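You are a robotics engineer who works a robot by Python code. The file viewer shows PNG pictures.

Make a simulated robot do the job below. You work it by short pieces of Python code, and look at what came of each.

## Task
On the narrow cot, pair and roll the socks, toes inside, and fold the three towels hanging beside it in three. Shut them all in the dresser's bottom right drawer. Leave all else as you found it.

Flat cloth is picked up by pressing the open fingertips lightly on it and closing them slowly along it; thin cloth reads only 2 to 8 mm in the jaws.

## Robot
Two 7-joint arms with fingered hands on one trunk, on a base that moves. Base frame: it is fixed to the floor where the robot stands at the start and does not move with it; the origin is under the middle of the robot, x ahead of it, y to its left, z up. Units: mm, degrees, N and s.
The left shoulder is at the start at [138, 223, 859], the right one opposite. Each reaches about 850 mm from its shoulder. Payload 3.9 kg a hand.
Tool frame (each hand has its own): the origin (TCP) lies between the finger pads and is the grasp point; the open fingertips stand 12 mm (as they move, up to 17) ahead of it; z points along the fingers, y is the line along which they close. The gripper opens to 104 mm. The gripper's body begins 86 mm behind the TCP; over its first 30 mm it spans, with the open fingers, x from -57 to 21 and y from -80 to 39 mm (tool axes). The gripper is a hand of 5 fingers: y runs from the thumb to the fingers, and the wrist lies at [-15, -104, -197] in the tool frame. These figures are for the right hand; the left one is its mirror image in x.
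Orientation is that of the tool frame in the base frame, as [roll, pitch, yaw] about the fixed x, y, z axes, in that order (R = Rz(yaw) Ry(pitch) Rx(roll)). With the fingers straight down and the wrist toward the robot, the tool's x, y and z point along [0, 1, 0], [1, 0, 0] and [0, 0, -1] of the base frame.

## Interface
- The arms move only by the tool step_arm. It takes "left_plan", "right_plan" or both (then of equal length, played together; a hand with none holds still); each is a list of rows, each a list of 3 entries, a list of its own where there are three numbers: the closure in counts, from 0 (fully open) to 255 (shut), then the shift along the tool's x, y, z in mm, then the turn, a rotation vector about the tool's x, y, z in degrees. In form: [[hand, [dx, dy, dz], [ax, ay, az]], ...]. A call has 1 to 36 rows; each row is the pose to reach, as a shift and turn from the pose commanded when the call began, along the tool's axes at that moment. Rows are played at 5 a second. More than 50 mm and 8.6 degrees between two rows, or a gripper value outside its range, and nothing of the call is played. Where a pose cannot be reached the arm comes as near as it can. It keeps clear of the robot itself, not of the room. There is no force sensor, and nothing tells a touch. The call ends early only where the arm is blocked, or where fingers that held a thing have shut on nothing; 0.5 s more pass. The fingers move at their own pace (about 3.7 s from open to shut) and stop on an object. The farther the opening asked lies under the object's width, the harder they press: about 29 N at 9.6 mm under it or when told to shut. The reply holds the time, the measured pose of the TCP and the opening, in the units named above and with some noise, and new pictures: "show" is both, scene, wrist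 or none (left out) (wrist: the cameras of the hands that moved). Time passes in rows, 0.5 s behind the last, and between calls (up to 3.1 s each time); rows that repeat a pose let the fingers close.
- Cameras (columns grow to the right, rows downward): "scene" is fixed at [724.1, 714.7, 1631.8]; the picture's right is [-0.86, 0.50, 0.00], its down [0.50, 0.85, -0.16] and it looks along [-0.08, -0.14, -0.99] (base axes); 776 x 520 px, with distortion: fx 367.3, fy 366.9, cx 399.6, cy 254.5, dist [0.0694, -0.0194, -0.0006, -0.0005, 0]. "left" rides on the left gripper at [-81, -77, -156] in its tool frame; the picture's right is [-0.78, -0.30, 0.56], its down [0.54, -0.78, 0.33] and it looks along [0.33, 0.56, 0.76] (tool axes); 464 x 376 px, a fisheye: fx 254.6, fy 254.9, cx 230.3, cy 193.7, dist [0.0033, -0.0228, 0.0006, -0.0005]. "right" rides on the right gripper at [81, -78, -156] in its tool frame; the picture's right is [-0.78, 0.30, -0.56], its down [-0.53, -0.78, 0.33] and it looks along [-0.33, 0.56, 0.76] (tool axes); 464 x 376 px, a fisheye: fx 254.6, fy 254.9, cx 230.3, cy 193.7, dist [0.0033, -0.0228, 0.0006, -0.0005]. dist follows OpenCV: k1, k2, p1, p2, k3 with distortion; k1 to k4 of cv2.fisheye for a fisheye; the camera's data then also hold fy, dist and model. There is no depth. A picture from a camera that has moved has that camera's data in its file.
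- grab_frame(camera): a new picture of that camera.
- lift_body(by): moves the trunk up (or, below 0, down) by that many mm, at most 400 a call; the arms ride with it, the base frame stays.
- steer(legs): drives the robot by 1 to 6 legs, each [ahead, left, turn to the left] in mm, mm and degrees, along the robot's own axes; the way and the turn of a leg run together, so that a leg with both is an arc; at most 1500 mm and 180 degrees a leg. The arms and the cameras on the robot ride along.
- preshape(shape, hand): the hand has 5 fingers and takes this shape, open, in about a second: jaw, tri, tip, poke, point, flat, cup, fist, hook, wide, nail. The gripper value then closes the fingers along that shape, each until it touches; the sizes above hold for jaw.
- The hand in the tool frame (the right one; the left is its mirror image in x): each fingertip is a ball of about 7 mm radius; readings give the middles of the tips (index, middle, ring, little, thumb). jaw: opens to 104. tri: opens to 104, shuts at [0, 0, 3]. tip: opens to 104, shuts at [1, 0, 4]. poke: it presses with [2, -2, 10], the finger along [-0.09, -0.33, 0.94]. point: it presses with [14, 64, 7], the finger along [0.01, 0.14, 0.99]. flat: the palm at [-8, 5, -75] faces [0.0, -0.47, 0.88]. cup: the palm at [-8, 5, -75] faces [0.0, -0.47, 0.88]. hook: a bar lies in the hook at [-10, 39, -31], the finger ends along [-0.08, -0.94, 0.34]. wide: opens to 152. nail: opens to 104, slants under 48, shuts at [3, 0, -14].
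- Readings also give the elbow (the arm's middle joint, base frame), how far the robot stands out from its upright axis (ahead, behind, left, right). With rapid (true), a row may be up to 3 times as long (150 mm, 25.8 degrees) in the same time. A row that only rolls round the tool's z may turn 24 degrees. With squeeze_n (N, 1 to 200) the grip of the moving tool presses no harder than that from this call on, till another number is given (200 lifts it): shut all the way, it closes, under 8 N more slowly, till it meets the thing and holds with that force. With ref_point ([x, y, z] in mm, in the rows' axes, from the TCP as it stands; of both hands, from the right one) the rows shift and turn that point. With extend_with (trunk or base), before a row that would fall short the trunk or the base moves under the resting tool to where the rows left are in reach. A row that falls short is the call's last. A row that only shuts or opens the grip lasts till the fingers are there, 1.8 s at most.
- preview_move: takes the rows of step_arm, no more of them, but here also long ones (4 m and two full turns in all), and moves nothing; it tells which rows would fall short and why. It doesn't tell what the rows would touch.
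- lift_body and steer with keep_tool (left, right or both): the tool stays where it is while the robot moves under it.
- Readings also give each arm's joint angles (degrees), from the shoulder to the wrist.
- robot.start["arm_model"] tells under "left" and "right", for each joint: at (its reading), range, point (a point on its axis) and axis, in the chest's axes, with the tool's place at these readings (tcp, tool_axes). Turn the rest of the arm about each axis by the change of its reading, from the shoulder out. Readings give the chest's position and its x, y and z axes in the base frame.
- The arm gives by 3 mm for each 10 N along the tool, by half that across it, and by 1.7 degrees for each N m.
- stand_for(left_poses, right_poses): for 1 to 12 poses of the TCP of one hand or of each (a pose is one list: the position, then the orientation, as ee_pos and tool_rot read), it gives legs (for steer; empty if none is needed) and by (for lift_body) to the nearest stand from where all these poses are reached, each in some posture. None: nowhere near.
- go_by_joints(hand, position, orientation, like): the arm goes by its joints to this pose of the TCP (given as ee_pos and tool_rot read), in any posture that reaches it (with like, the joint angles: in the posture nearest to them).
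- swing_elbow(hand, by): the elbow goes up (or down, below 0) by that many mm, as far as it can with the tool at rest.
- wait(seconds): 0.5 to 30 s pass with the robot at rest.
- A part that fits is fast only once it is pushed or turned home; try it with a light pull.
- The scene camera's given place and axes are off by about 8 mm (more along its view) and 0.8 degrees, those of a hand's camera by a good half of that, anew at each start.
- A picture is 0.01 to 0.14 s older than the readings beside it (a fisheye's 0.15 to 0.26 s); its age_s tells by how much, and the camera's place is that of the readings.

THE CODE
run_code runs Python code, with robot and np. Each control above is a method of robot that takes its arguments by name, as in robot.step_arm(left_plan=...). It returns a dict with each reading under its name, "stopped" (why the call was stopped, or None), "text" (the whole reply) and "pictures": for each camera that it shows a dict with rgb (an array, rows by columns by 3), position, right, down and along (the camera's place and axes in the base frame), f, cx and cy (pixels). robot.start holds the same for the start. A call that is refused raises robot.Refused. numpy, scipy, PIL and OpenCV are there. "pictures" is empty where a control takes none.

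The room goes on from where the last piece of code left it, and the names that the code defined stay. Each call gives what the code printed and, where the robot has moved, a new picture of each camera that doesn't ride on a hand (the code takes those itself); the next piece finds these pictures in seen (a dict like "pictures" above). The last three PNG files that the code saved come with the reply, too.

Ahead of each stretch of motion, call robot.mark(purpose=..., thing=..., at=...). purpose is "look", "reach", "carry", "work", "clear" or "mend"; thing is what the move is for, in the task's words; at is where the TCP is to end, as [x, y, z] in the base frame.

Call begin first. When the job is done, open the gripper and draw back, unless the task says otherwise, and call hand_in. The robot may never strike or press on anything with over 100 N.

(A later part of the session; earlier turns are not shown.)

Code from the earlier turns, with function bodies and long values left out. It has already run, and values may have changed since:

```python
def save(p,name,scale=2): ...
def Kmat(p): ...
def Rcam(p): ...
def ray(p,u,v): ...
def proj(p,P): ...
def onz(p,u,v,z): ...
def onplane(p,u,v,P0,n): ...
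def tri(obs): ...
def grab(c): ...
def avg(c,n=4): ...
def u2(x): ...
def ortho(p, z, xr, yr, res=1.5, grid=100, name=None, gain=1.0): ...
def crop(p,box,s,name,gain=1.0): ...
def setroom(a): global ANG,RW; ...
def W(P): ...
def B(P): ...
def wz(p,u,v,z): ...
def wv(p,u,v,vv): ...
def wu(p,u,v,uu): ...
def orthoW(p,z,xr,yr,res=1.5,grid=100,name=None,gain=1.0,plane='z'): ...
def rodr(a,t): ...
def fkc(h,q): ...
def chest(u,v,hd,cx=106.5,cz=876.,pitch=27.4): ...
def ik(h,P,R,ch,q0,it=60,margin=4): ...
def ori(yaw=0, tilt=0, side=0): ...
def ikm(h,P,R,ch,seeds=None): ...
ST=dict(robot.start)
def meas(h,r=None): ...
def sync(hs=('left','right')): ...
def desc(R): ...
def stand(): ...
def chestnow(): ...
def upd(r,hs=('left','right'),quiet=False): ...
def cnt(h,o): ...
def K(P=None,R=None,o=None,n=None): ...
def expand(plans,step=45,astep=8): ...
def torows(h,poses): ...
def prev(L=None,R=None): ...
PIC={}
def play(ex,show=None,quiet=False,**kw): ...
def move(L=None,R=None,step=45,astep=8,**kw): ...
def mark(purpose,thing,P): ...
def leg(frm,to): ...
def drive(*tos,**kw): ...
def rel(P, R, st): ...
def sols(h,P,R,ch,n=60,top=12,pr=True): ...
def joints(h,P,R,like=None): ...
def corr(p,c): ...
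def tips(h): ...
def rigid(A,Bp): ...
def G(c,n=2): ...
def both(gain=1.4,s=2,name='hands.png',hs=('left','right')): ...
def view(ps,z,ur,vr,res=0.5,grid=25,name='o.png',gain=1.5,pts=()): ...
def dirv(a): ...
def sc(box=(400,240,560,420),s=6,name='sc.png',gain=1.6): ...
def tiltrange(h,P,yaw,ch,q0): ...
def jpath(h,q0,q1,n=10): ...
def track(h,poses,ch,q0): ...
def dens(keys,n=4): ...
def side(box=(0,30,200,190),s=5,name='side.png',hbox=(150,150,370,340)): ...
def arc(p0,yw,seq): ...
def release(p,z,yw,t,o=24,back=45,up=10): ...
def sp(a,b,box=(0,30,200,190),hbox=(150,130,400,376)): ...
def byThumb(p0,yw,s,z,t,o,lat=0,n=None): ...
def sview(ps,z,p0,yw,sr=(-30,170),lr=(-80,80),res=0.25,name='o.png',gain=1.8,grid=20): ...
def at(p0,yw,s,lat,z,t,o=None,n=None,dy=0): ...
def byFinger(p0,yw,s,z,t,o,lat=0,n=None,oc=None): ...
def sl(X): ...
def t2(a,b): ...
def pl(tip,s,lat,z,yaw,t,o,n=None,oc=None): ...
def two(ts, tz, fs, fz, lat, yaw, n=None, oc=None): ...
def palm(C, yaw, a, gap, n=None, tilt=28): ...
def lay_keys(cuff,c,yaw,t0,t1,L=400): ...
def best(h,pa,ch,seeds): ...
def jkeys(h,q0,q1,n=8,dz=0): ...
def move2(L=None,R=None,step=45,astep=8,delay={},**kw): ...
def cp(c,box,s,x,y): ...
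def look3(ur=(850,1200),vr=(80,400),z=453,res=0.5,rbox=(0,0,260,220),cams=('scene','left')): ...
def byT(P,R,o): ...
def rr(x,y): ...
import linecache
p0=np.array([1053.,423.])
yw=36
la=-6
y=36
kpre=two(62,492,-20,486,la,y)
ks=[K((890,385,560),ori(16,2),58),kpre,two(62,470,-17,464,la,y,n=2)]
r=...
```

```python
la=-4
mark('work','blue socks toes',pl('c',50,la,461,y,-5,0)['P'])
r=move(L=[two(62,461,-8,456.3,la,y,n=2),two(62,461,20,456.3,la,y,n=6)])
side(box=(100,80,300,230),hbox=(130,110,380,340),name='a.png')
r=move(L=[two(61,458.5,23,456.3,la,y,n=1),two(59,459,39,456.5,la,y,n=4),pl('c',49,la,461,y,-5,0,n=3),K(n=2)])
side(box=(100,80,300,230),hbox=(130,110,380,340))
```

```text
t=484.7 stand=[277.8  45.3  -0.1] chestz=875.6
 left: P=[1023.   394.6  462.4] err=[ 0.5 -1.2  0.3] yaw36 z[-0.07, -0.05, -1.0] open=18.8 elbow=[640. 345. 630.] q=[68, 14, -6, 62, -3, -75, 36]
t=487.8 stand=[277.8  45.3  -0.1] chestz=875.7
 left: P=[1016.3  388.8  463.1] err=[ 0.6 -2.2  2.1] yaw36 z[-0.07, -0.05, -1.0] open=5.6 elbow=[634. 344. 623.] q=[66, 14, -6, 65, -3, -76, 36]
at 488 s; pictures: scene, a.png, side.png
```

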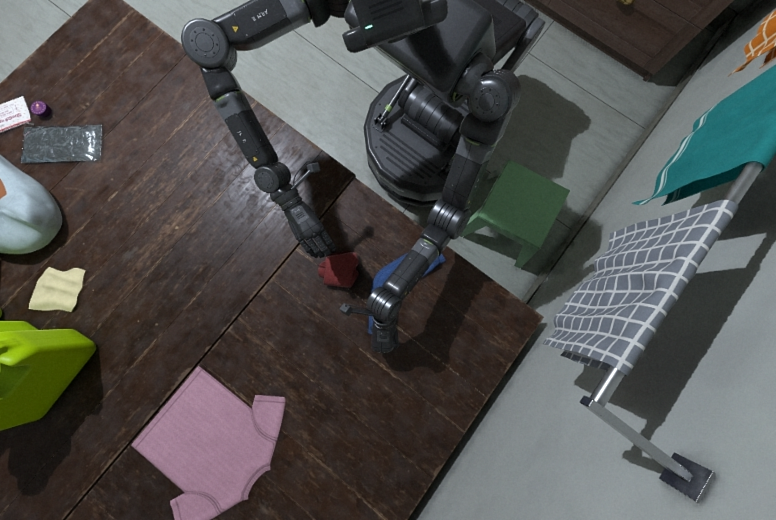

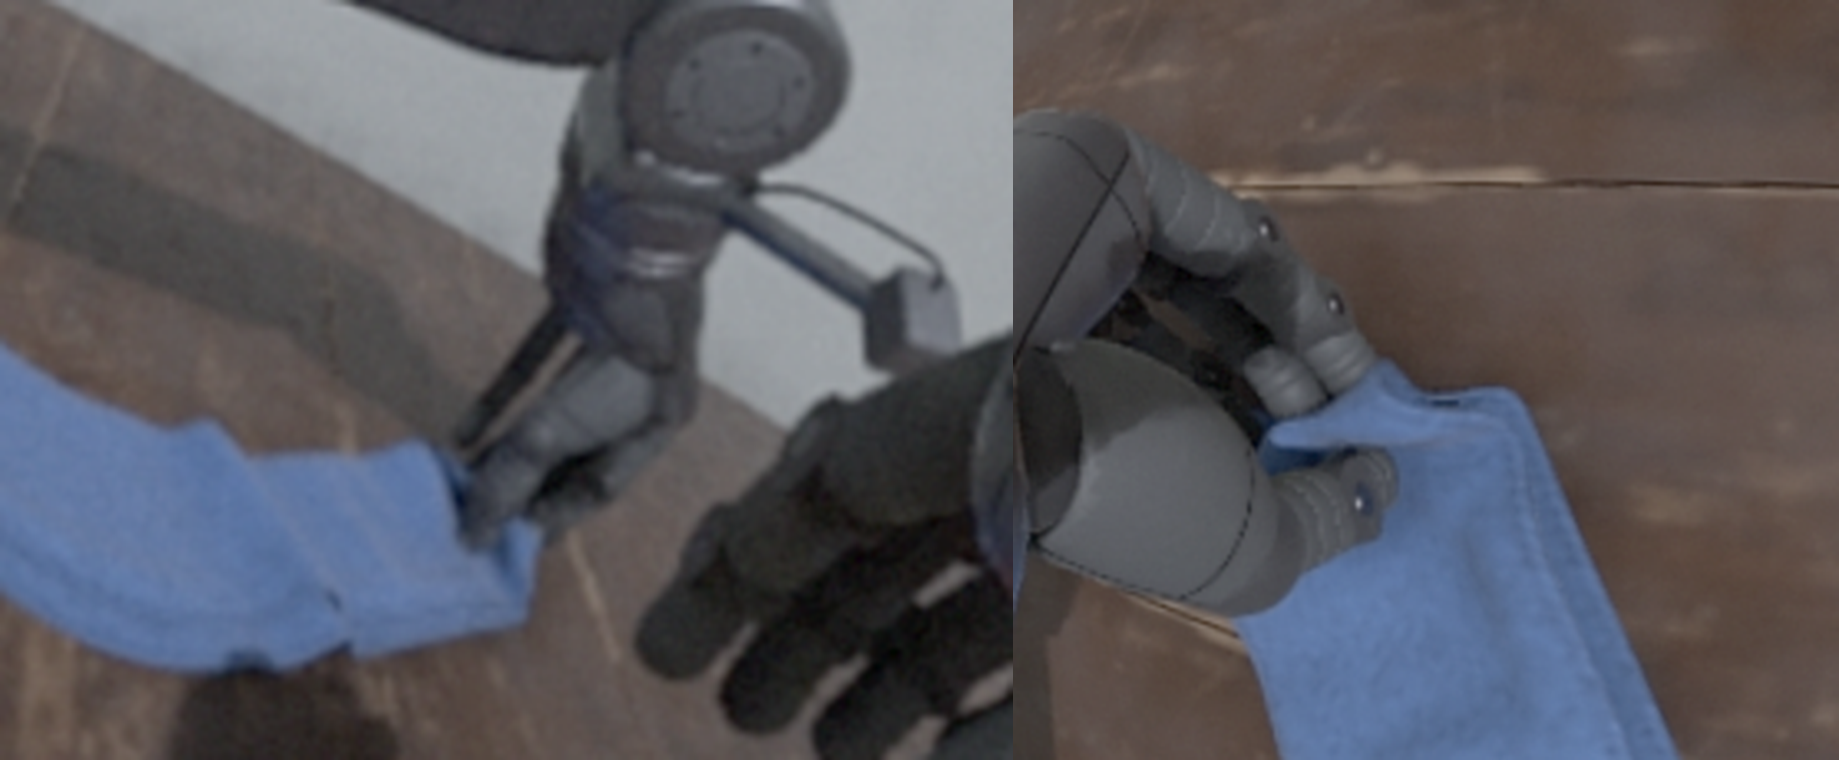

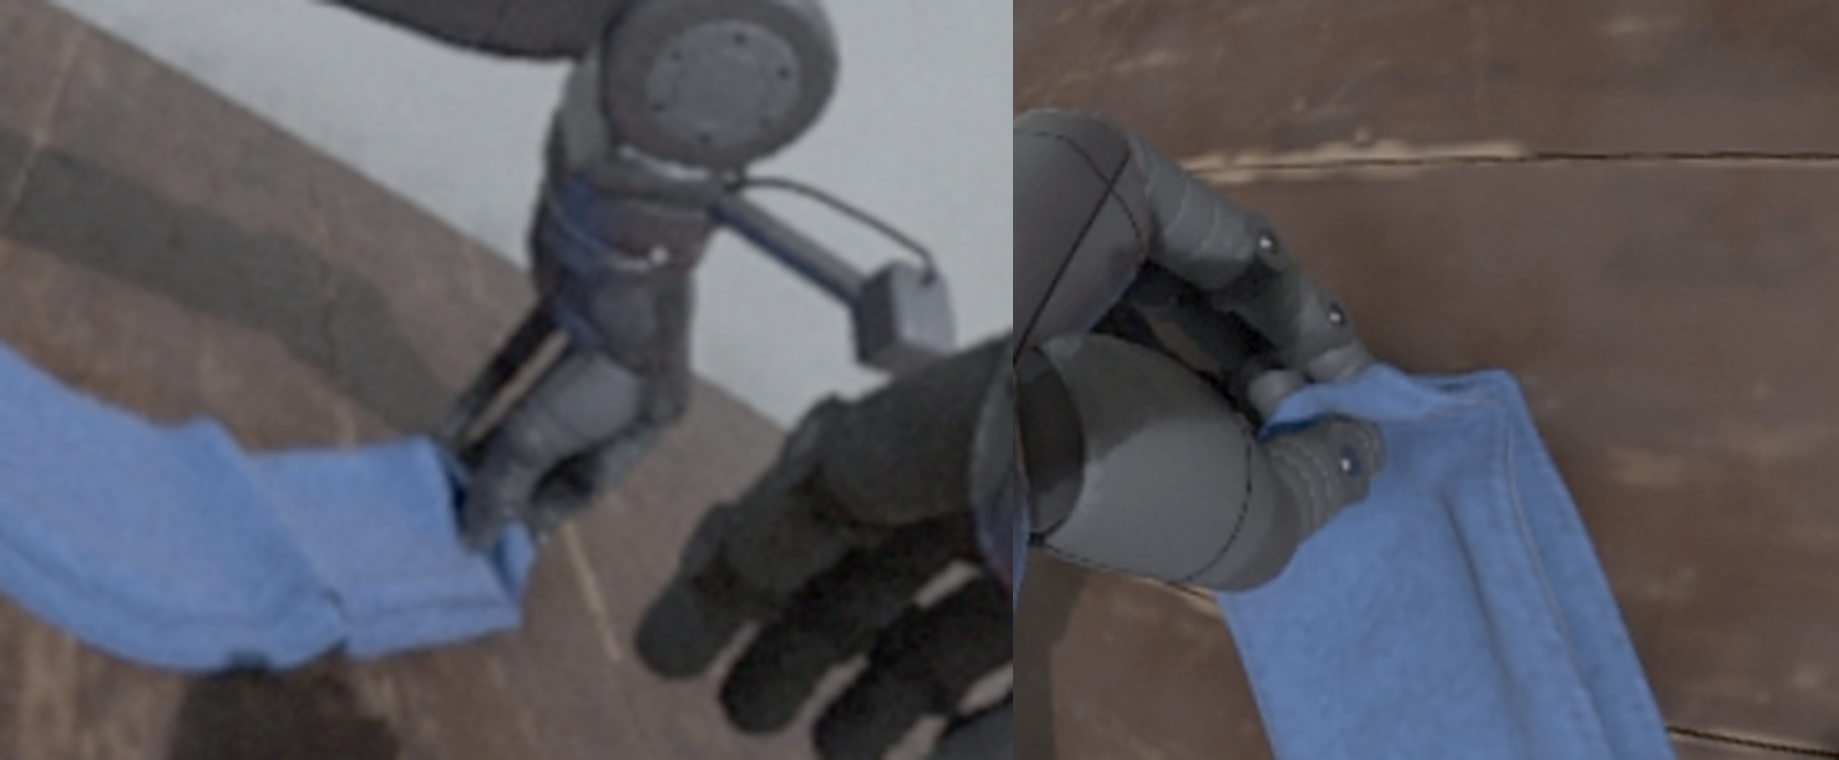

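```python
r=move(L=[pl('c',43,la,476,y,-3,0,n=2),pl('c',36,la,497,y,8,0,n=2)])
side(box=(100,80,300,230),hbox=(130,110,380,340))
sview([PIC['left'],PIC['right'],G('scene',4)],457,p0,yw,sr=(-30,260),lr=(-80,80),res=0.3)
```

```text
t=489.2 stand=[277.8  45.3  -0.1] chestz=875.6
 left: P=[1026.5  397.2  497.5] err=[ 0.2 -1.4  0.5] yaw36 z[0.11, 0.08, -0.99] open=5.1 elbow=[615. 348. 608.] q=[62, 15, -8, 75, -11, -72, 41]
at 489 s; pictures: scene, side.png, o.png
```

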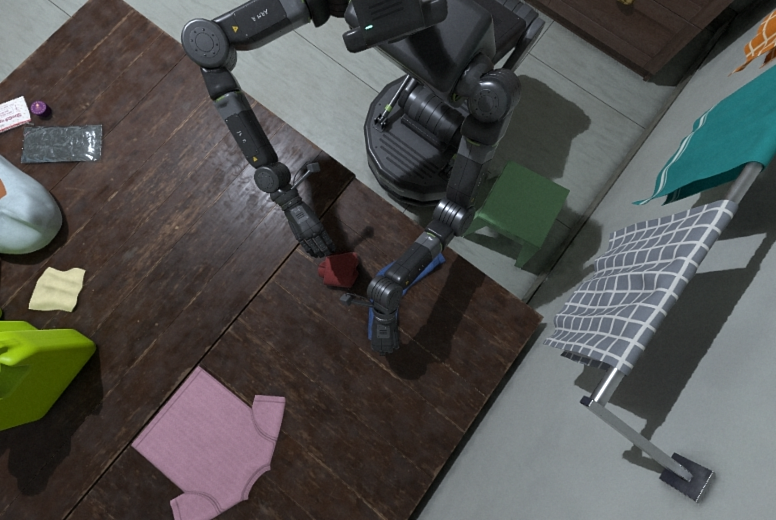

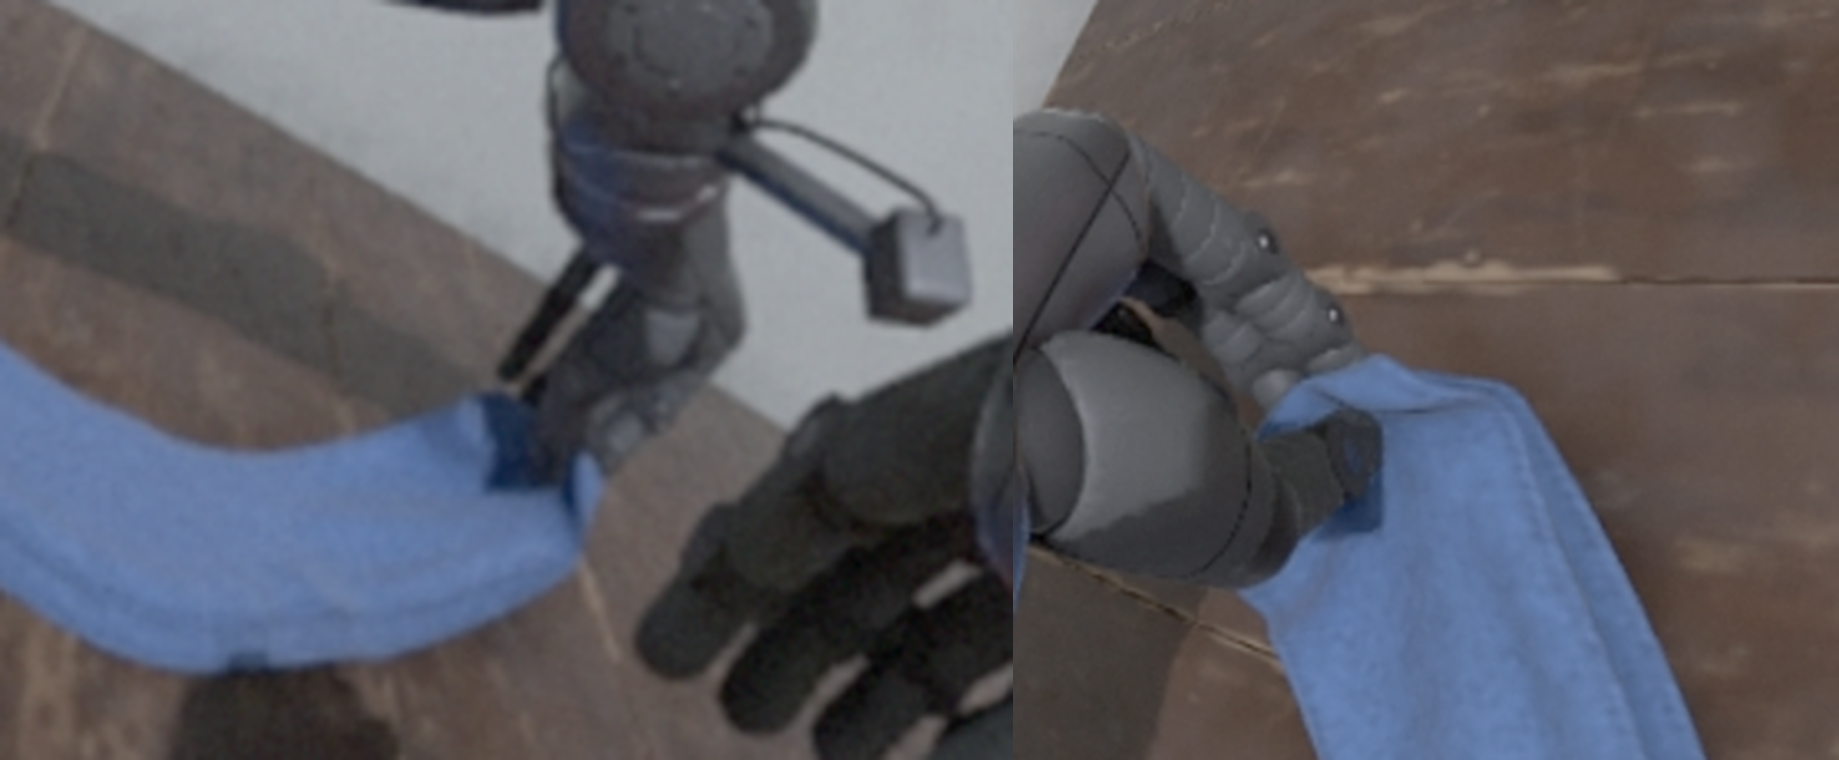

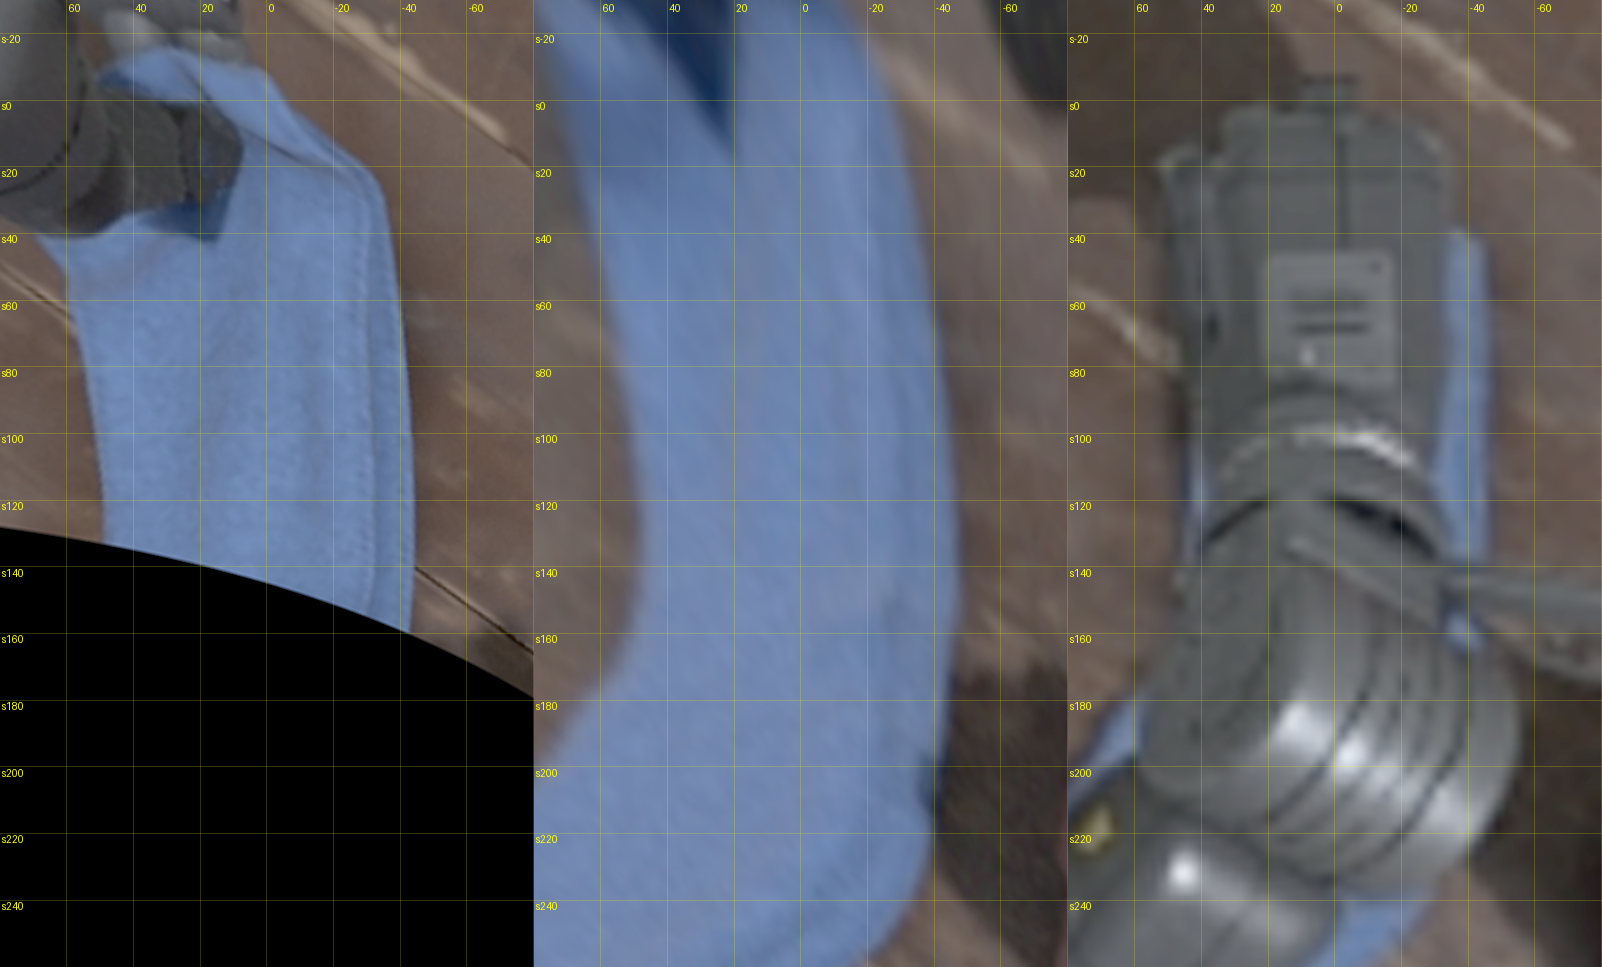

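```python
mark('work','blue socks',pl('c',94,la,477,y,45,0)['P'])
r=move(L=[pl('c',48,la,502,y,18,0),pl('c',72,la,499,y,32,0),pl('c',89,la,487,y,45,0),pl('c',94,la,477,y,45,0,n=2)],step=20)
side(box=(100,80,300,230),hbox=(130,110,380,340),name='a.png')
r=move(L=[two(108,466,91,477,la,y,n=2),two(124,467,92,472,la,y,n=3),two(136,472,90,468,la,y,n=3)])
side(box=(100,80,300,230),hbox=(130,110,380,340))
sview([PIC['left'],PIC['right']],463,p0,yw,sr=(20,200),lr=(-80,80),res=0.2)
```

```text
t=491.6 stand=[277.8  45.3  -0.1] chestz=876.1
 left: P=[979.7 363.  477.7] err=[ 0.4 -1.5  0.7] yaw36 z[0.57, 0.41, -0.71] open=5.0 elbow=[504. 334. 549.] q=[39, 13, -18, 86, -62, -54, 81]
t=494.5 stand=[277.8  45.3  -0.1] chestz=876.1
 left: P=[964.6 352.8 474. ] err=[ 0.4 -0.7  0.5] yaw36 z[-0.05, -0.04, -1.0] open=30.6 elbow=[590. 333. 587.] q=[56, 12, -6, 84, -7, -85, 38]
at 495 s; pictures: scene, a.png, side.png, o.png
```

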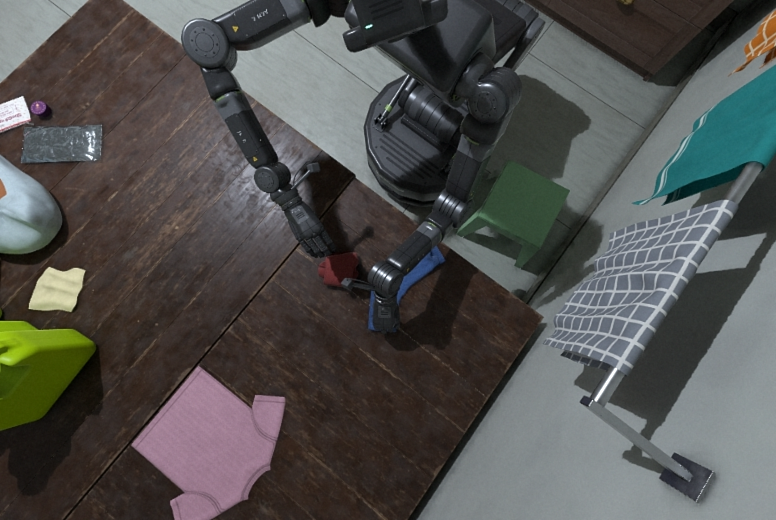

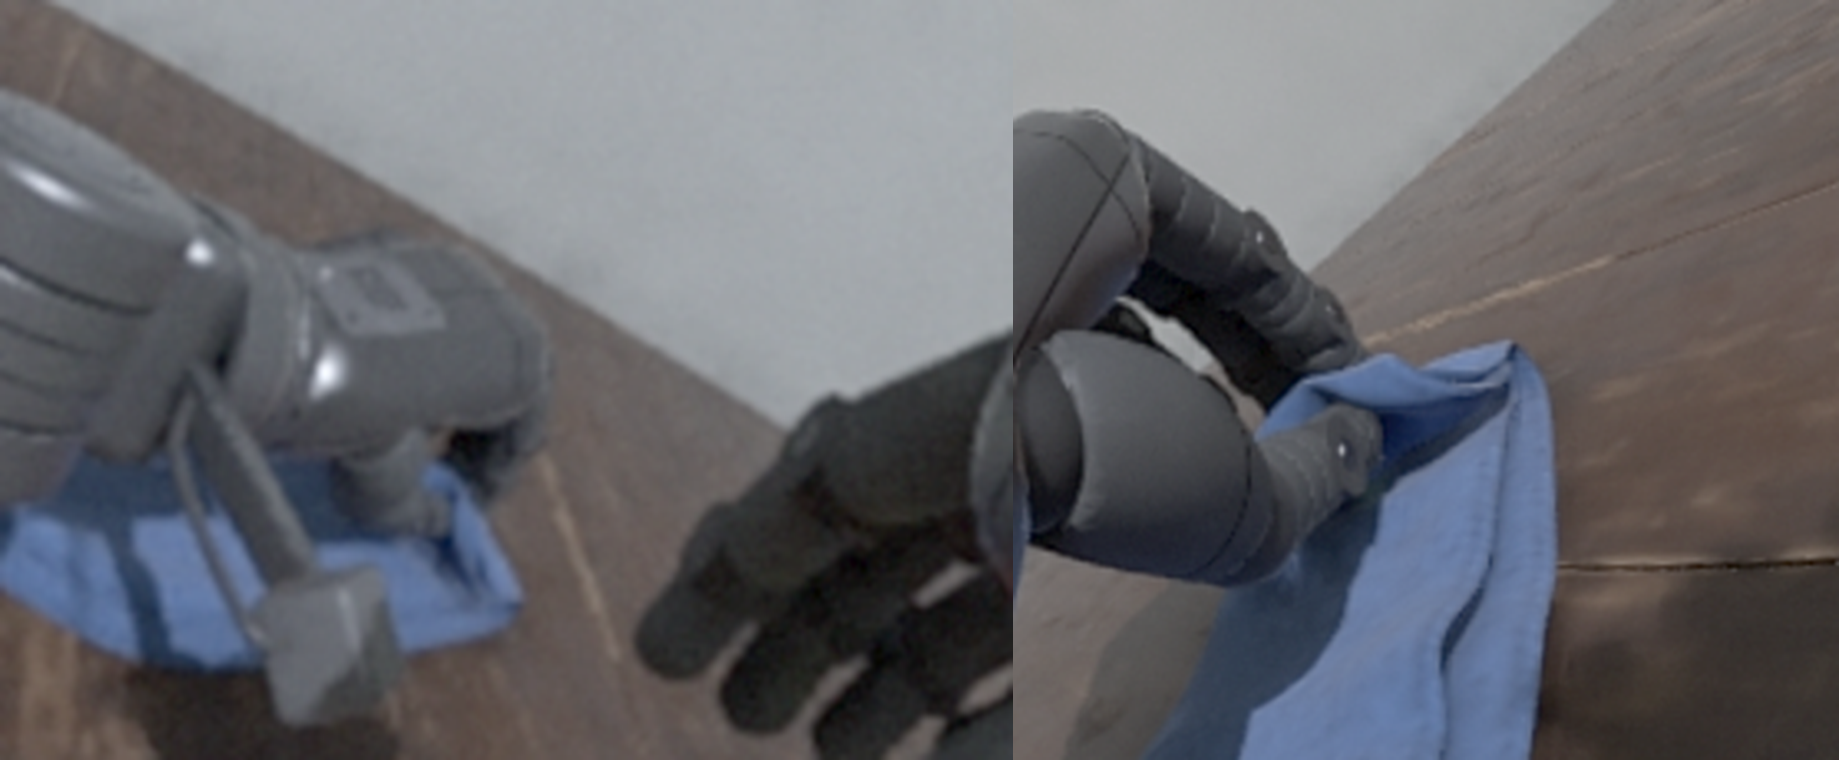

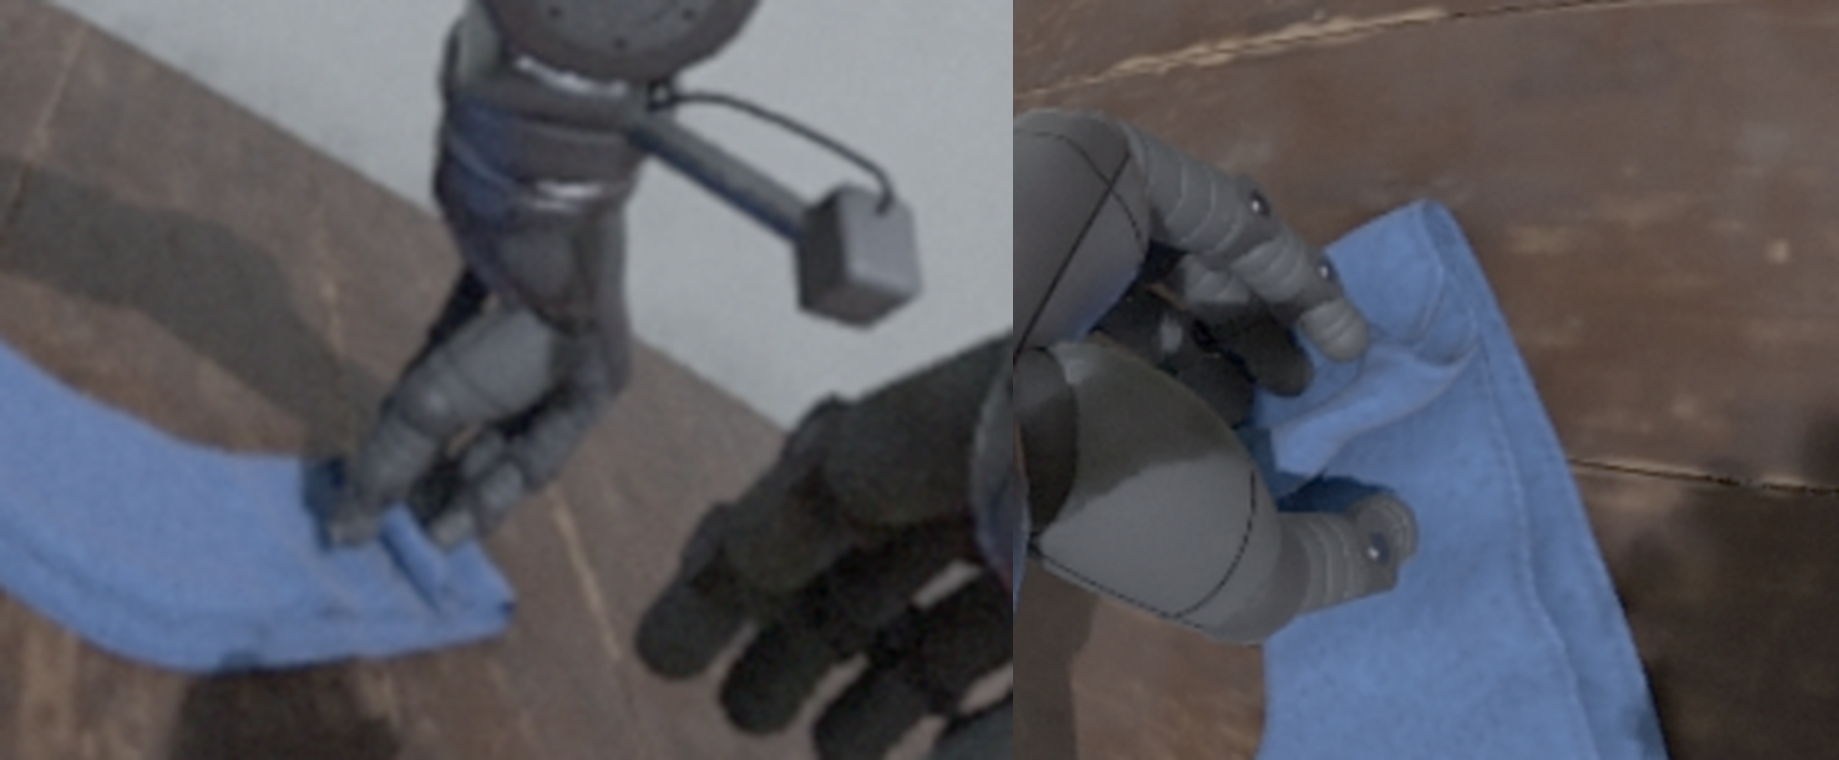

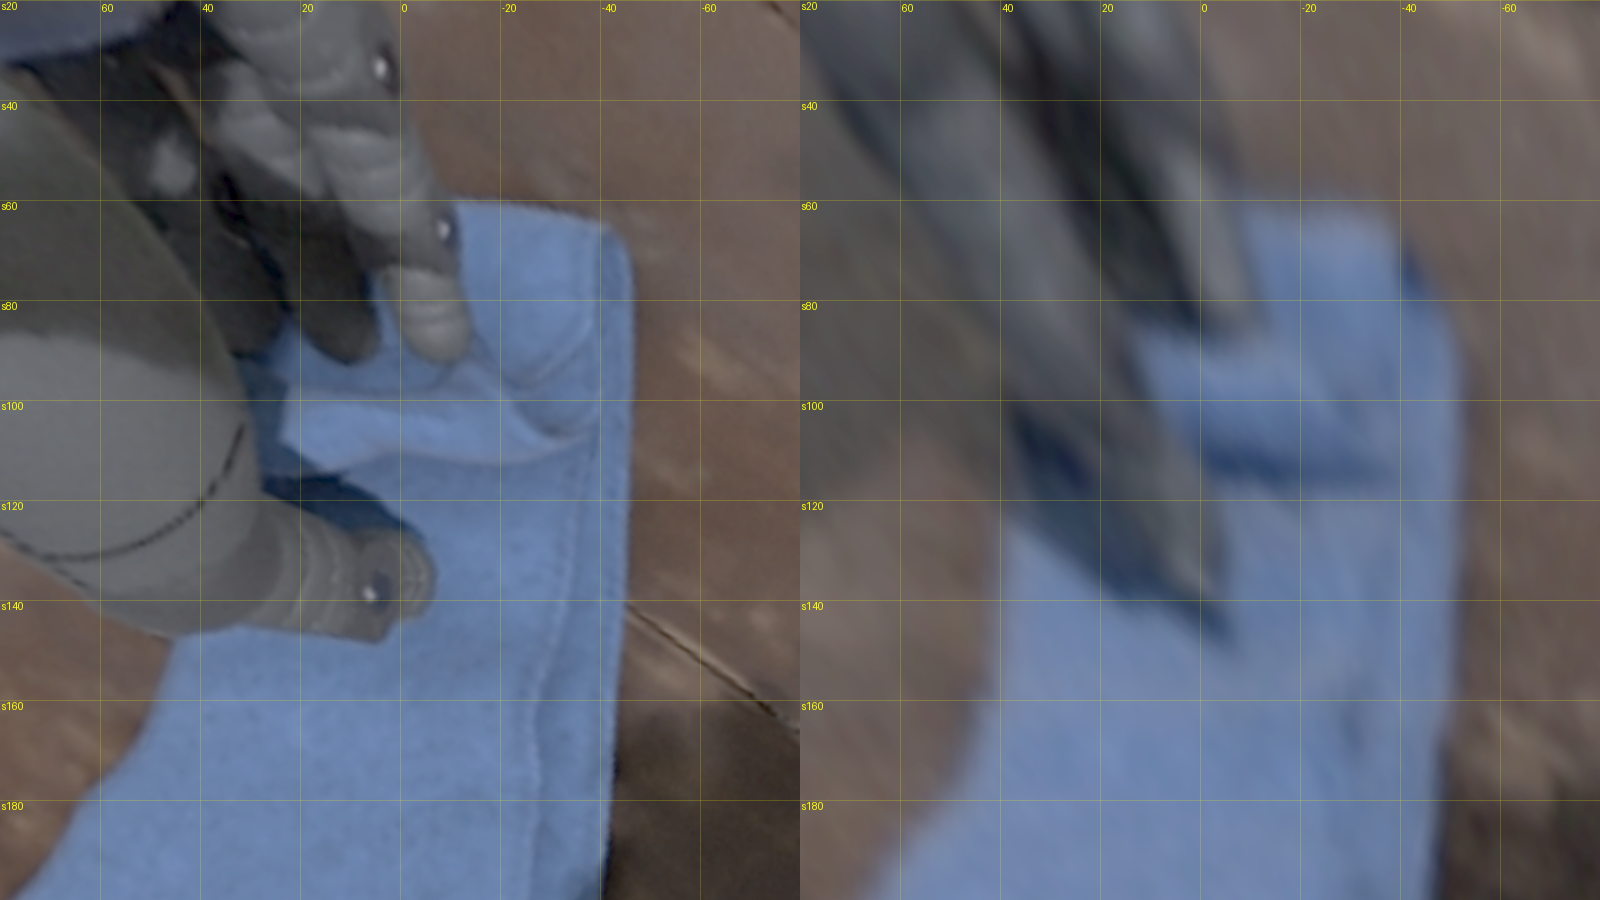

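```python
mark('work','blue socks',two(90,472,46,456.5,la,y)['P'])
r=move(L=[two(133,492,88,484,la,y,n=3)])
side(box=(100,80,300,230),hbox=(130,110,380,340))
sview([PIC['left'],PIC['right']],465,p0,yw,sr=(20,200),lr=(-80,80),res=0.2)
```

```text
t=495.6 stand=[277.8  45.3  -0.1] chestz=876.0
 left: P=[966.3 354.7 491.4] err=[-0.1 -0.4 -0.1] yaw36 z[-0.12, -0.09, -0.99] open=32.3 elbow=[611. 334. 602.] q=[60, 12, -5, 81, -4, -91, 35]
at 496 s; pictures: scene, side.png, o.png
```

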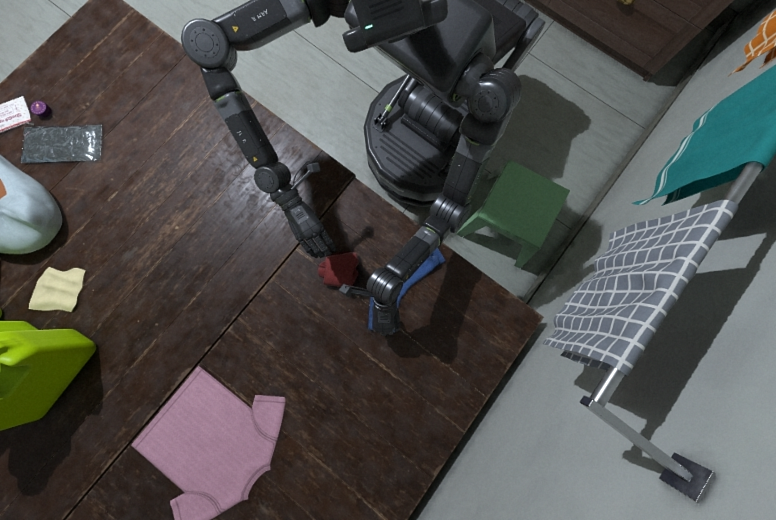

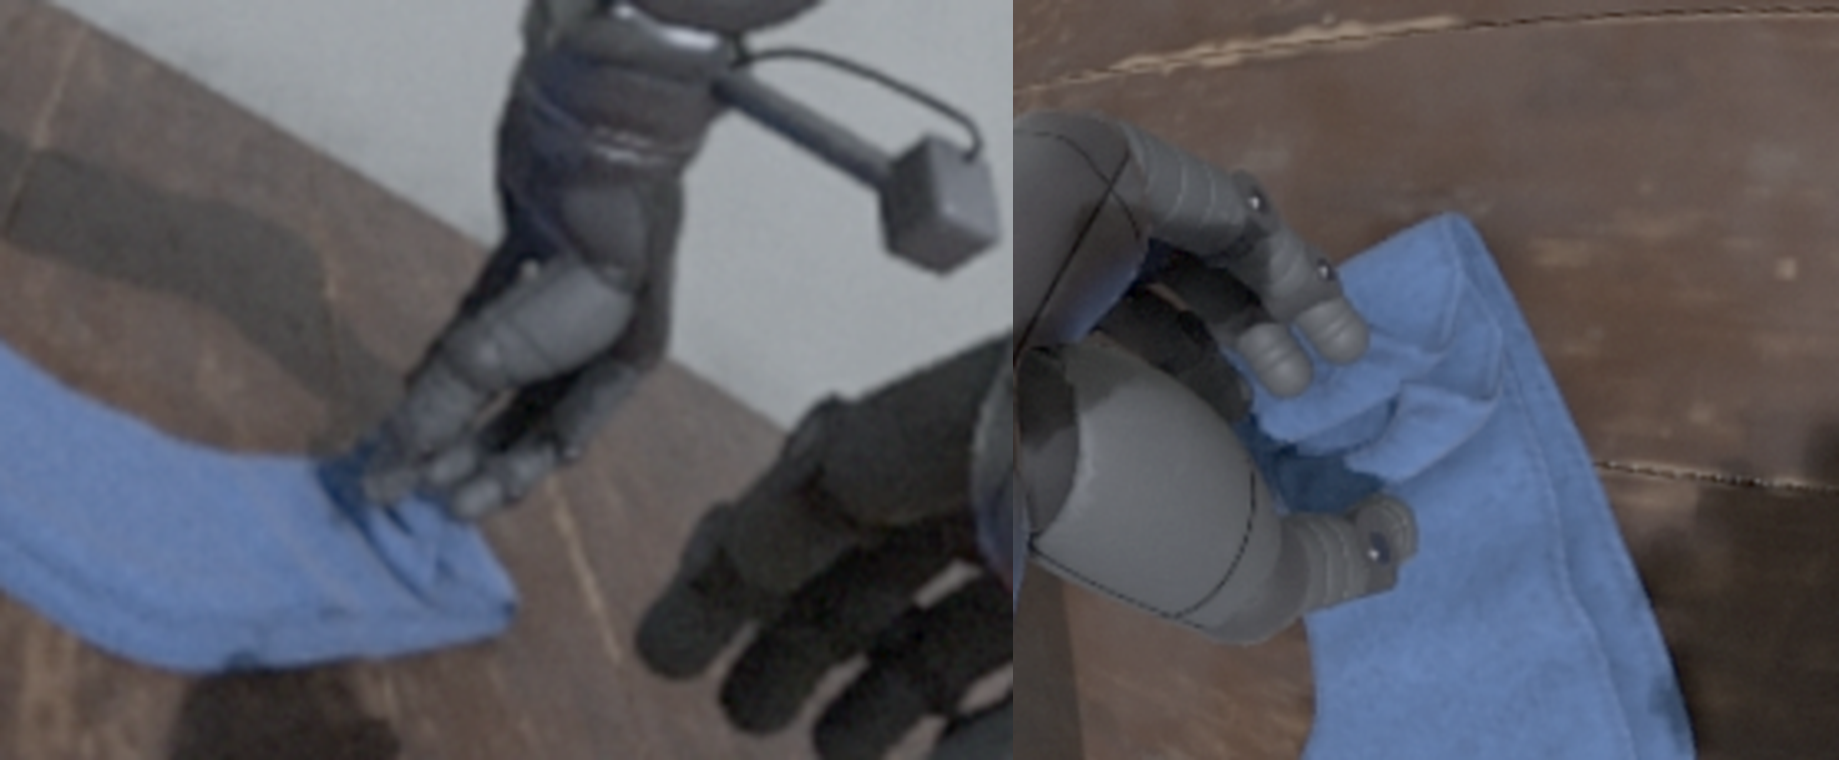

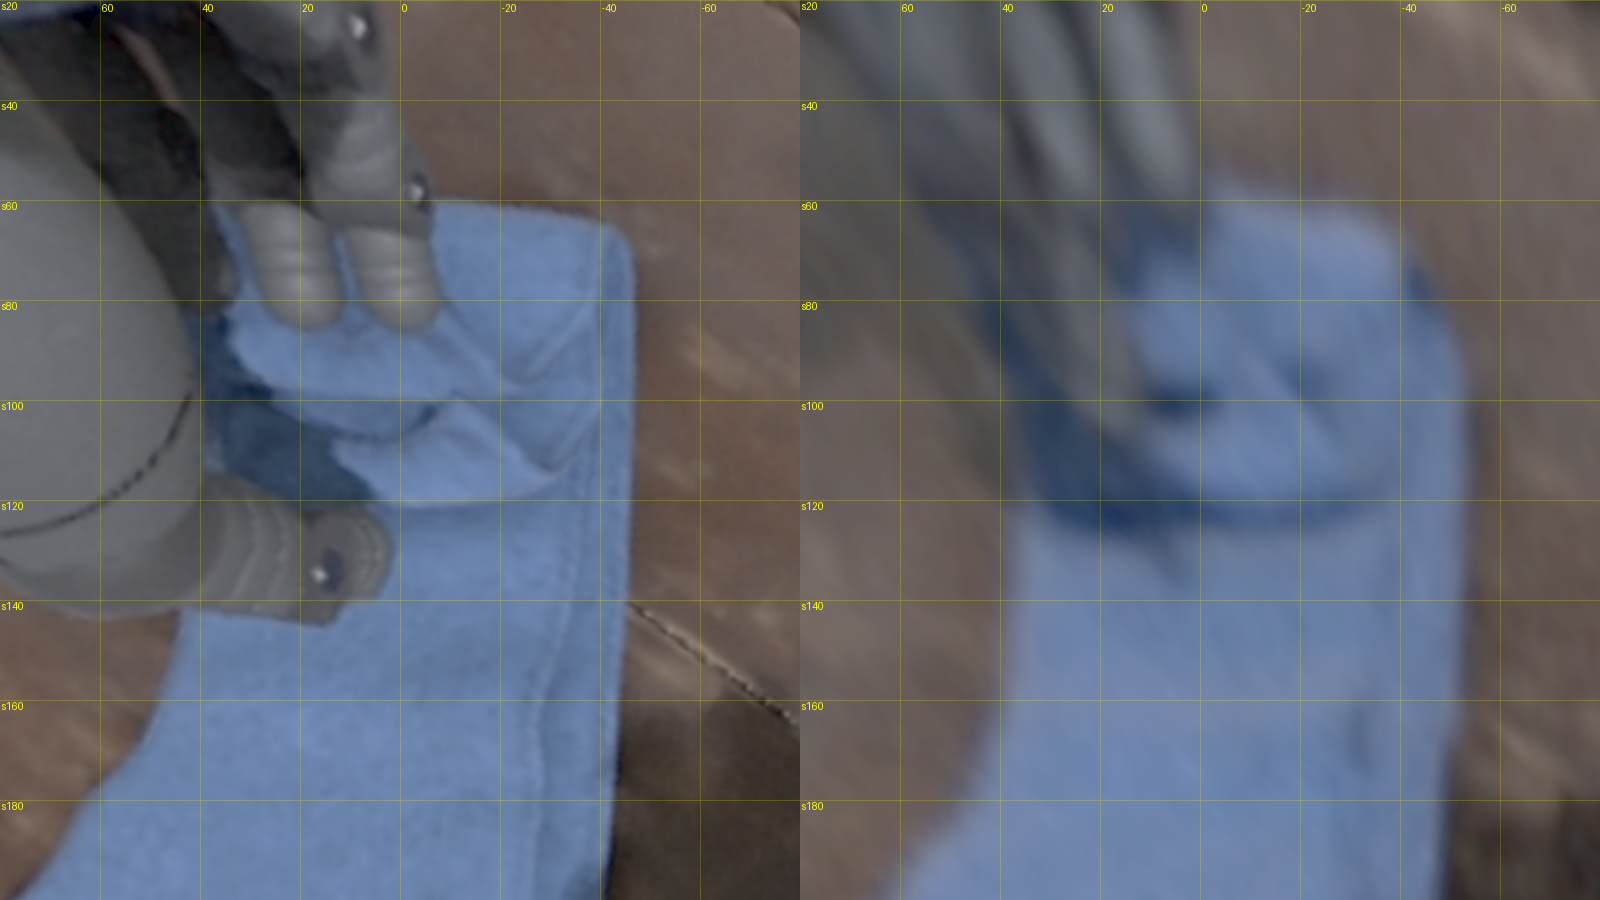

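```python
ks=[two(112,497,62,488,la,y,n=2),two(94,490,42,474,la,y,n=2),two(93,467,43,456.5,la,y,n=3),two(93,464.5,56,456.5,la,y,n=3),two(93,464,70,457.5,la,y,n=3),pl('c',82,la,464,y,-12,0,n=3),K(n=2)]
r=prev(L=ks)
r=move(L=ks)
side(box=(100,80,300,230),hbox=(130,110,380,340),name='a.png')
if ST['left_opening']>4:
    r=move(L=[pl('c',76,la,481,y,-6,0,n=2),pl('c',62,la,500,y,6,0,n=2),pl('c',48,la,508,y,18,0,n=2)])
    side(box=(100,80,300,230),hbox=(130,110,380,340),name='b.png')
    sview([PIC['left'],PIC['right'],G('scene',4)],457,p0,yw,sr=(-30,260),lr=(-80,80),res=0.3)
```

```text
every row is in reach
left fingertips at the last pose, as now bent (base frame): [[794.0, 731.0, 457.0], [779.0, 740.0, 456.0], [766.0, 750.0, 460.0], [755.0, 762.0, 471.0], [764.0, 695.0, 467.0]]
t=499.7 stand=[277.8  45.3  -0.1] chestz=876.1
 left: P=[989.5 371.6 465.4] err=[0.5 0.  1.4] yaw36 z[-0.17, -0.12, -0.98] open=8.1 elbow=[633. 336. 620.] q=[66, 12, -4, 68, -2, -85, 33]
t=507.5 stand=[277.8  45.3  -0.1] chestz=876.0
 left: P=[1016.6  391.3  508.3] err=[ 0.1 -0.3  0.3] yaw36 z[0.25, 0.18, -0.95] open=4.6 elbow=[585. 343. 586.] q=[55, 14, -9, 83, -20, -68, 45]
at 508 s; pictures: scene, a.png, b.png, o.png
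```

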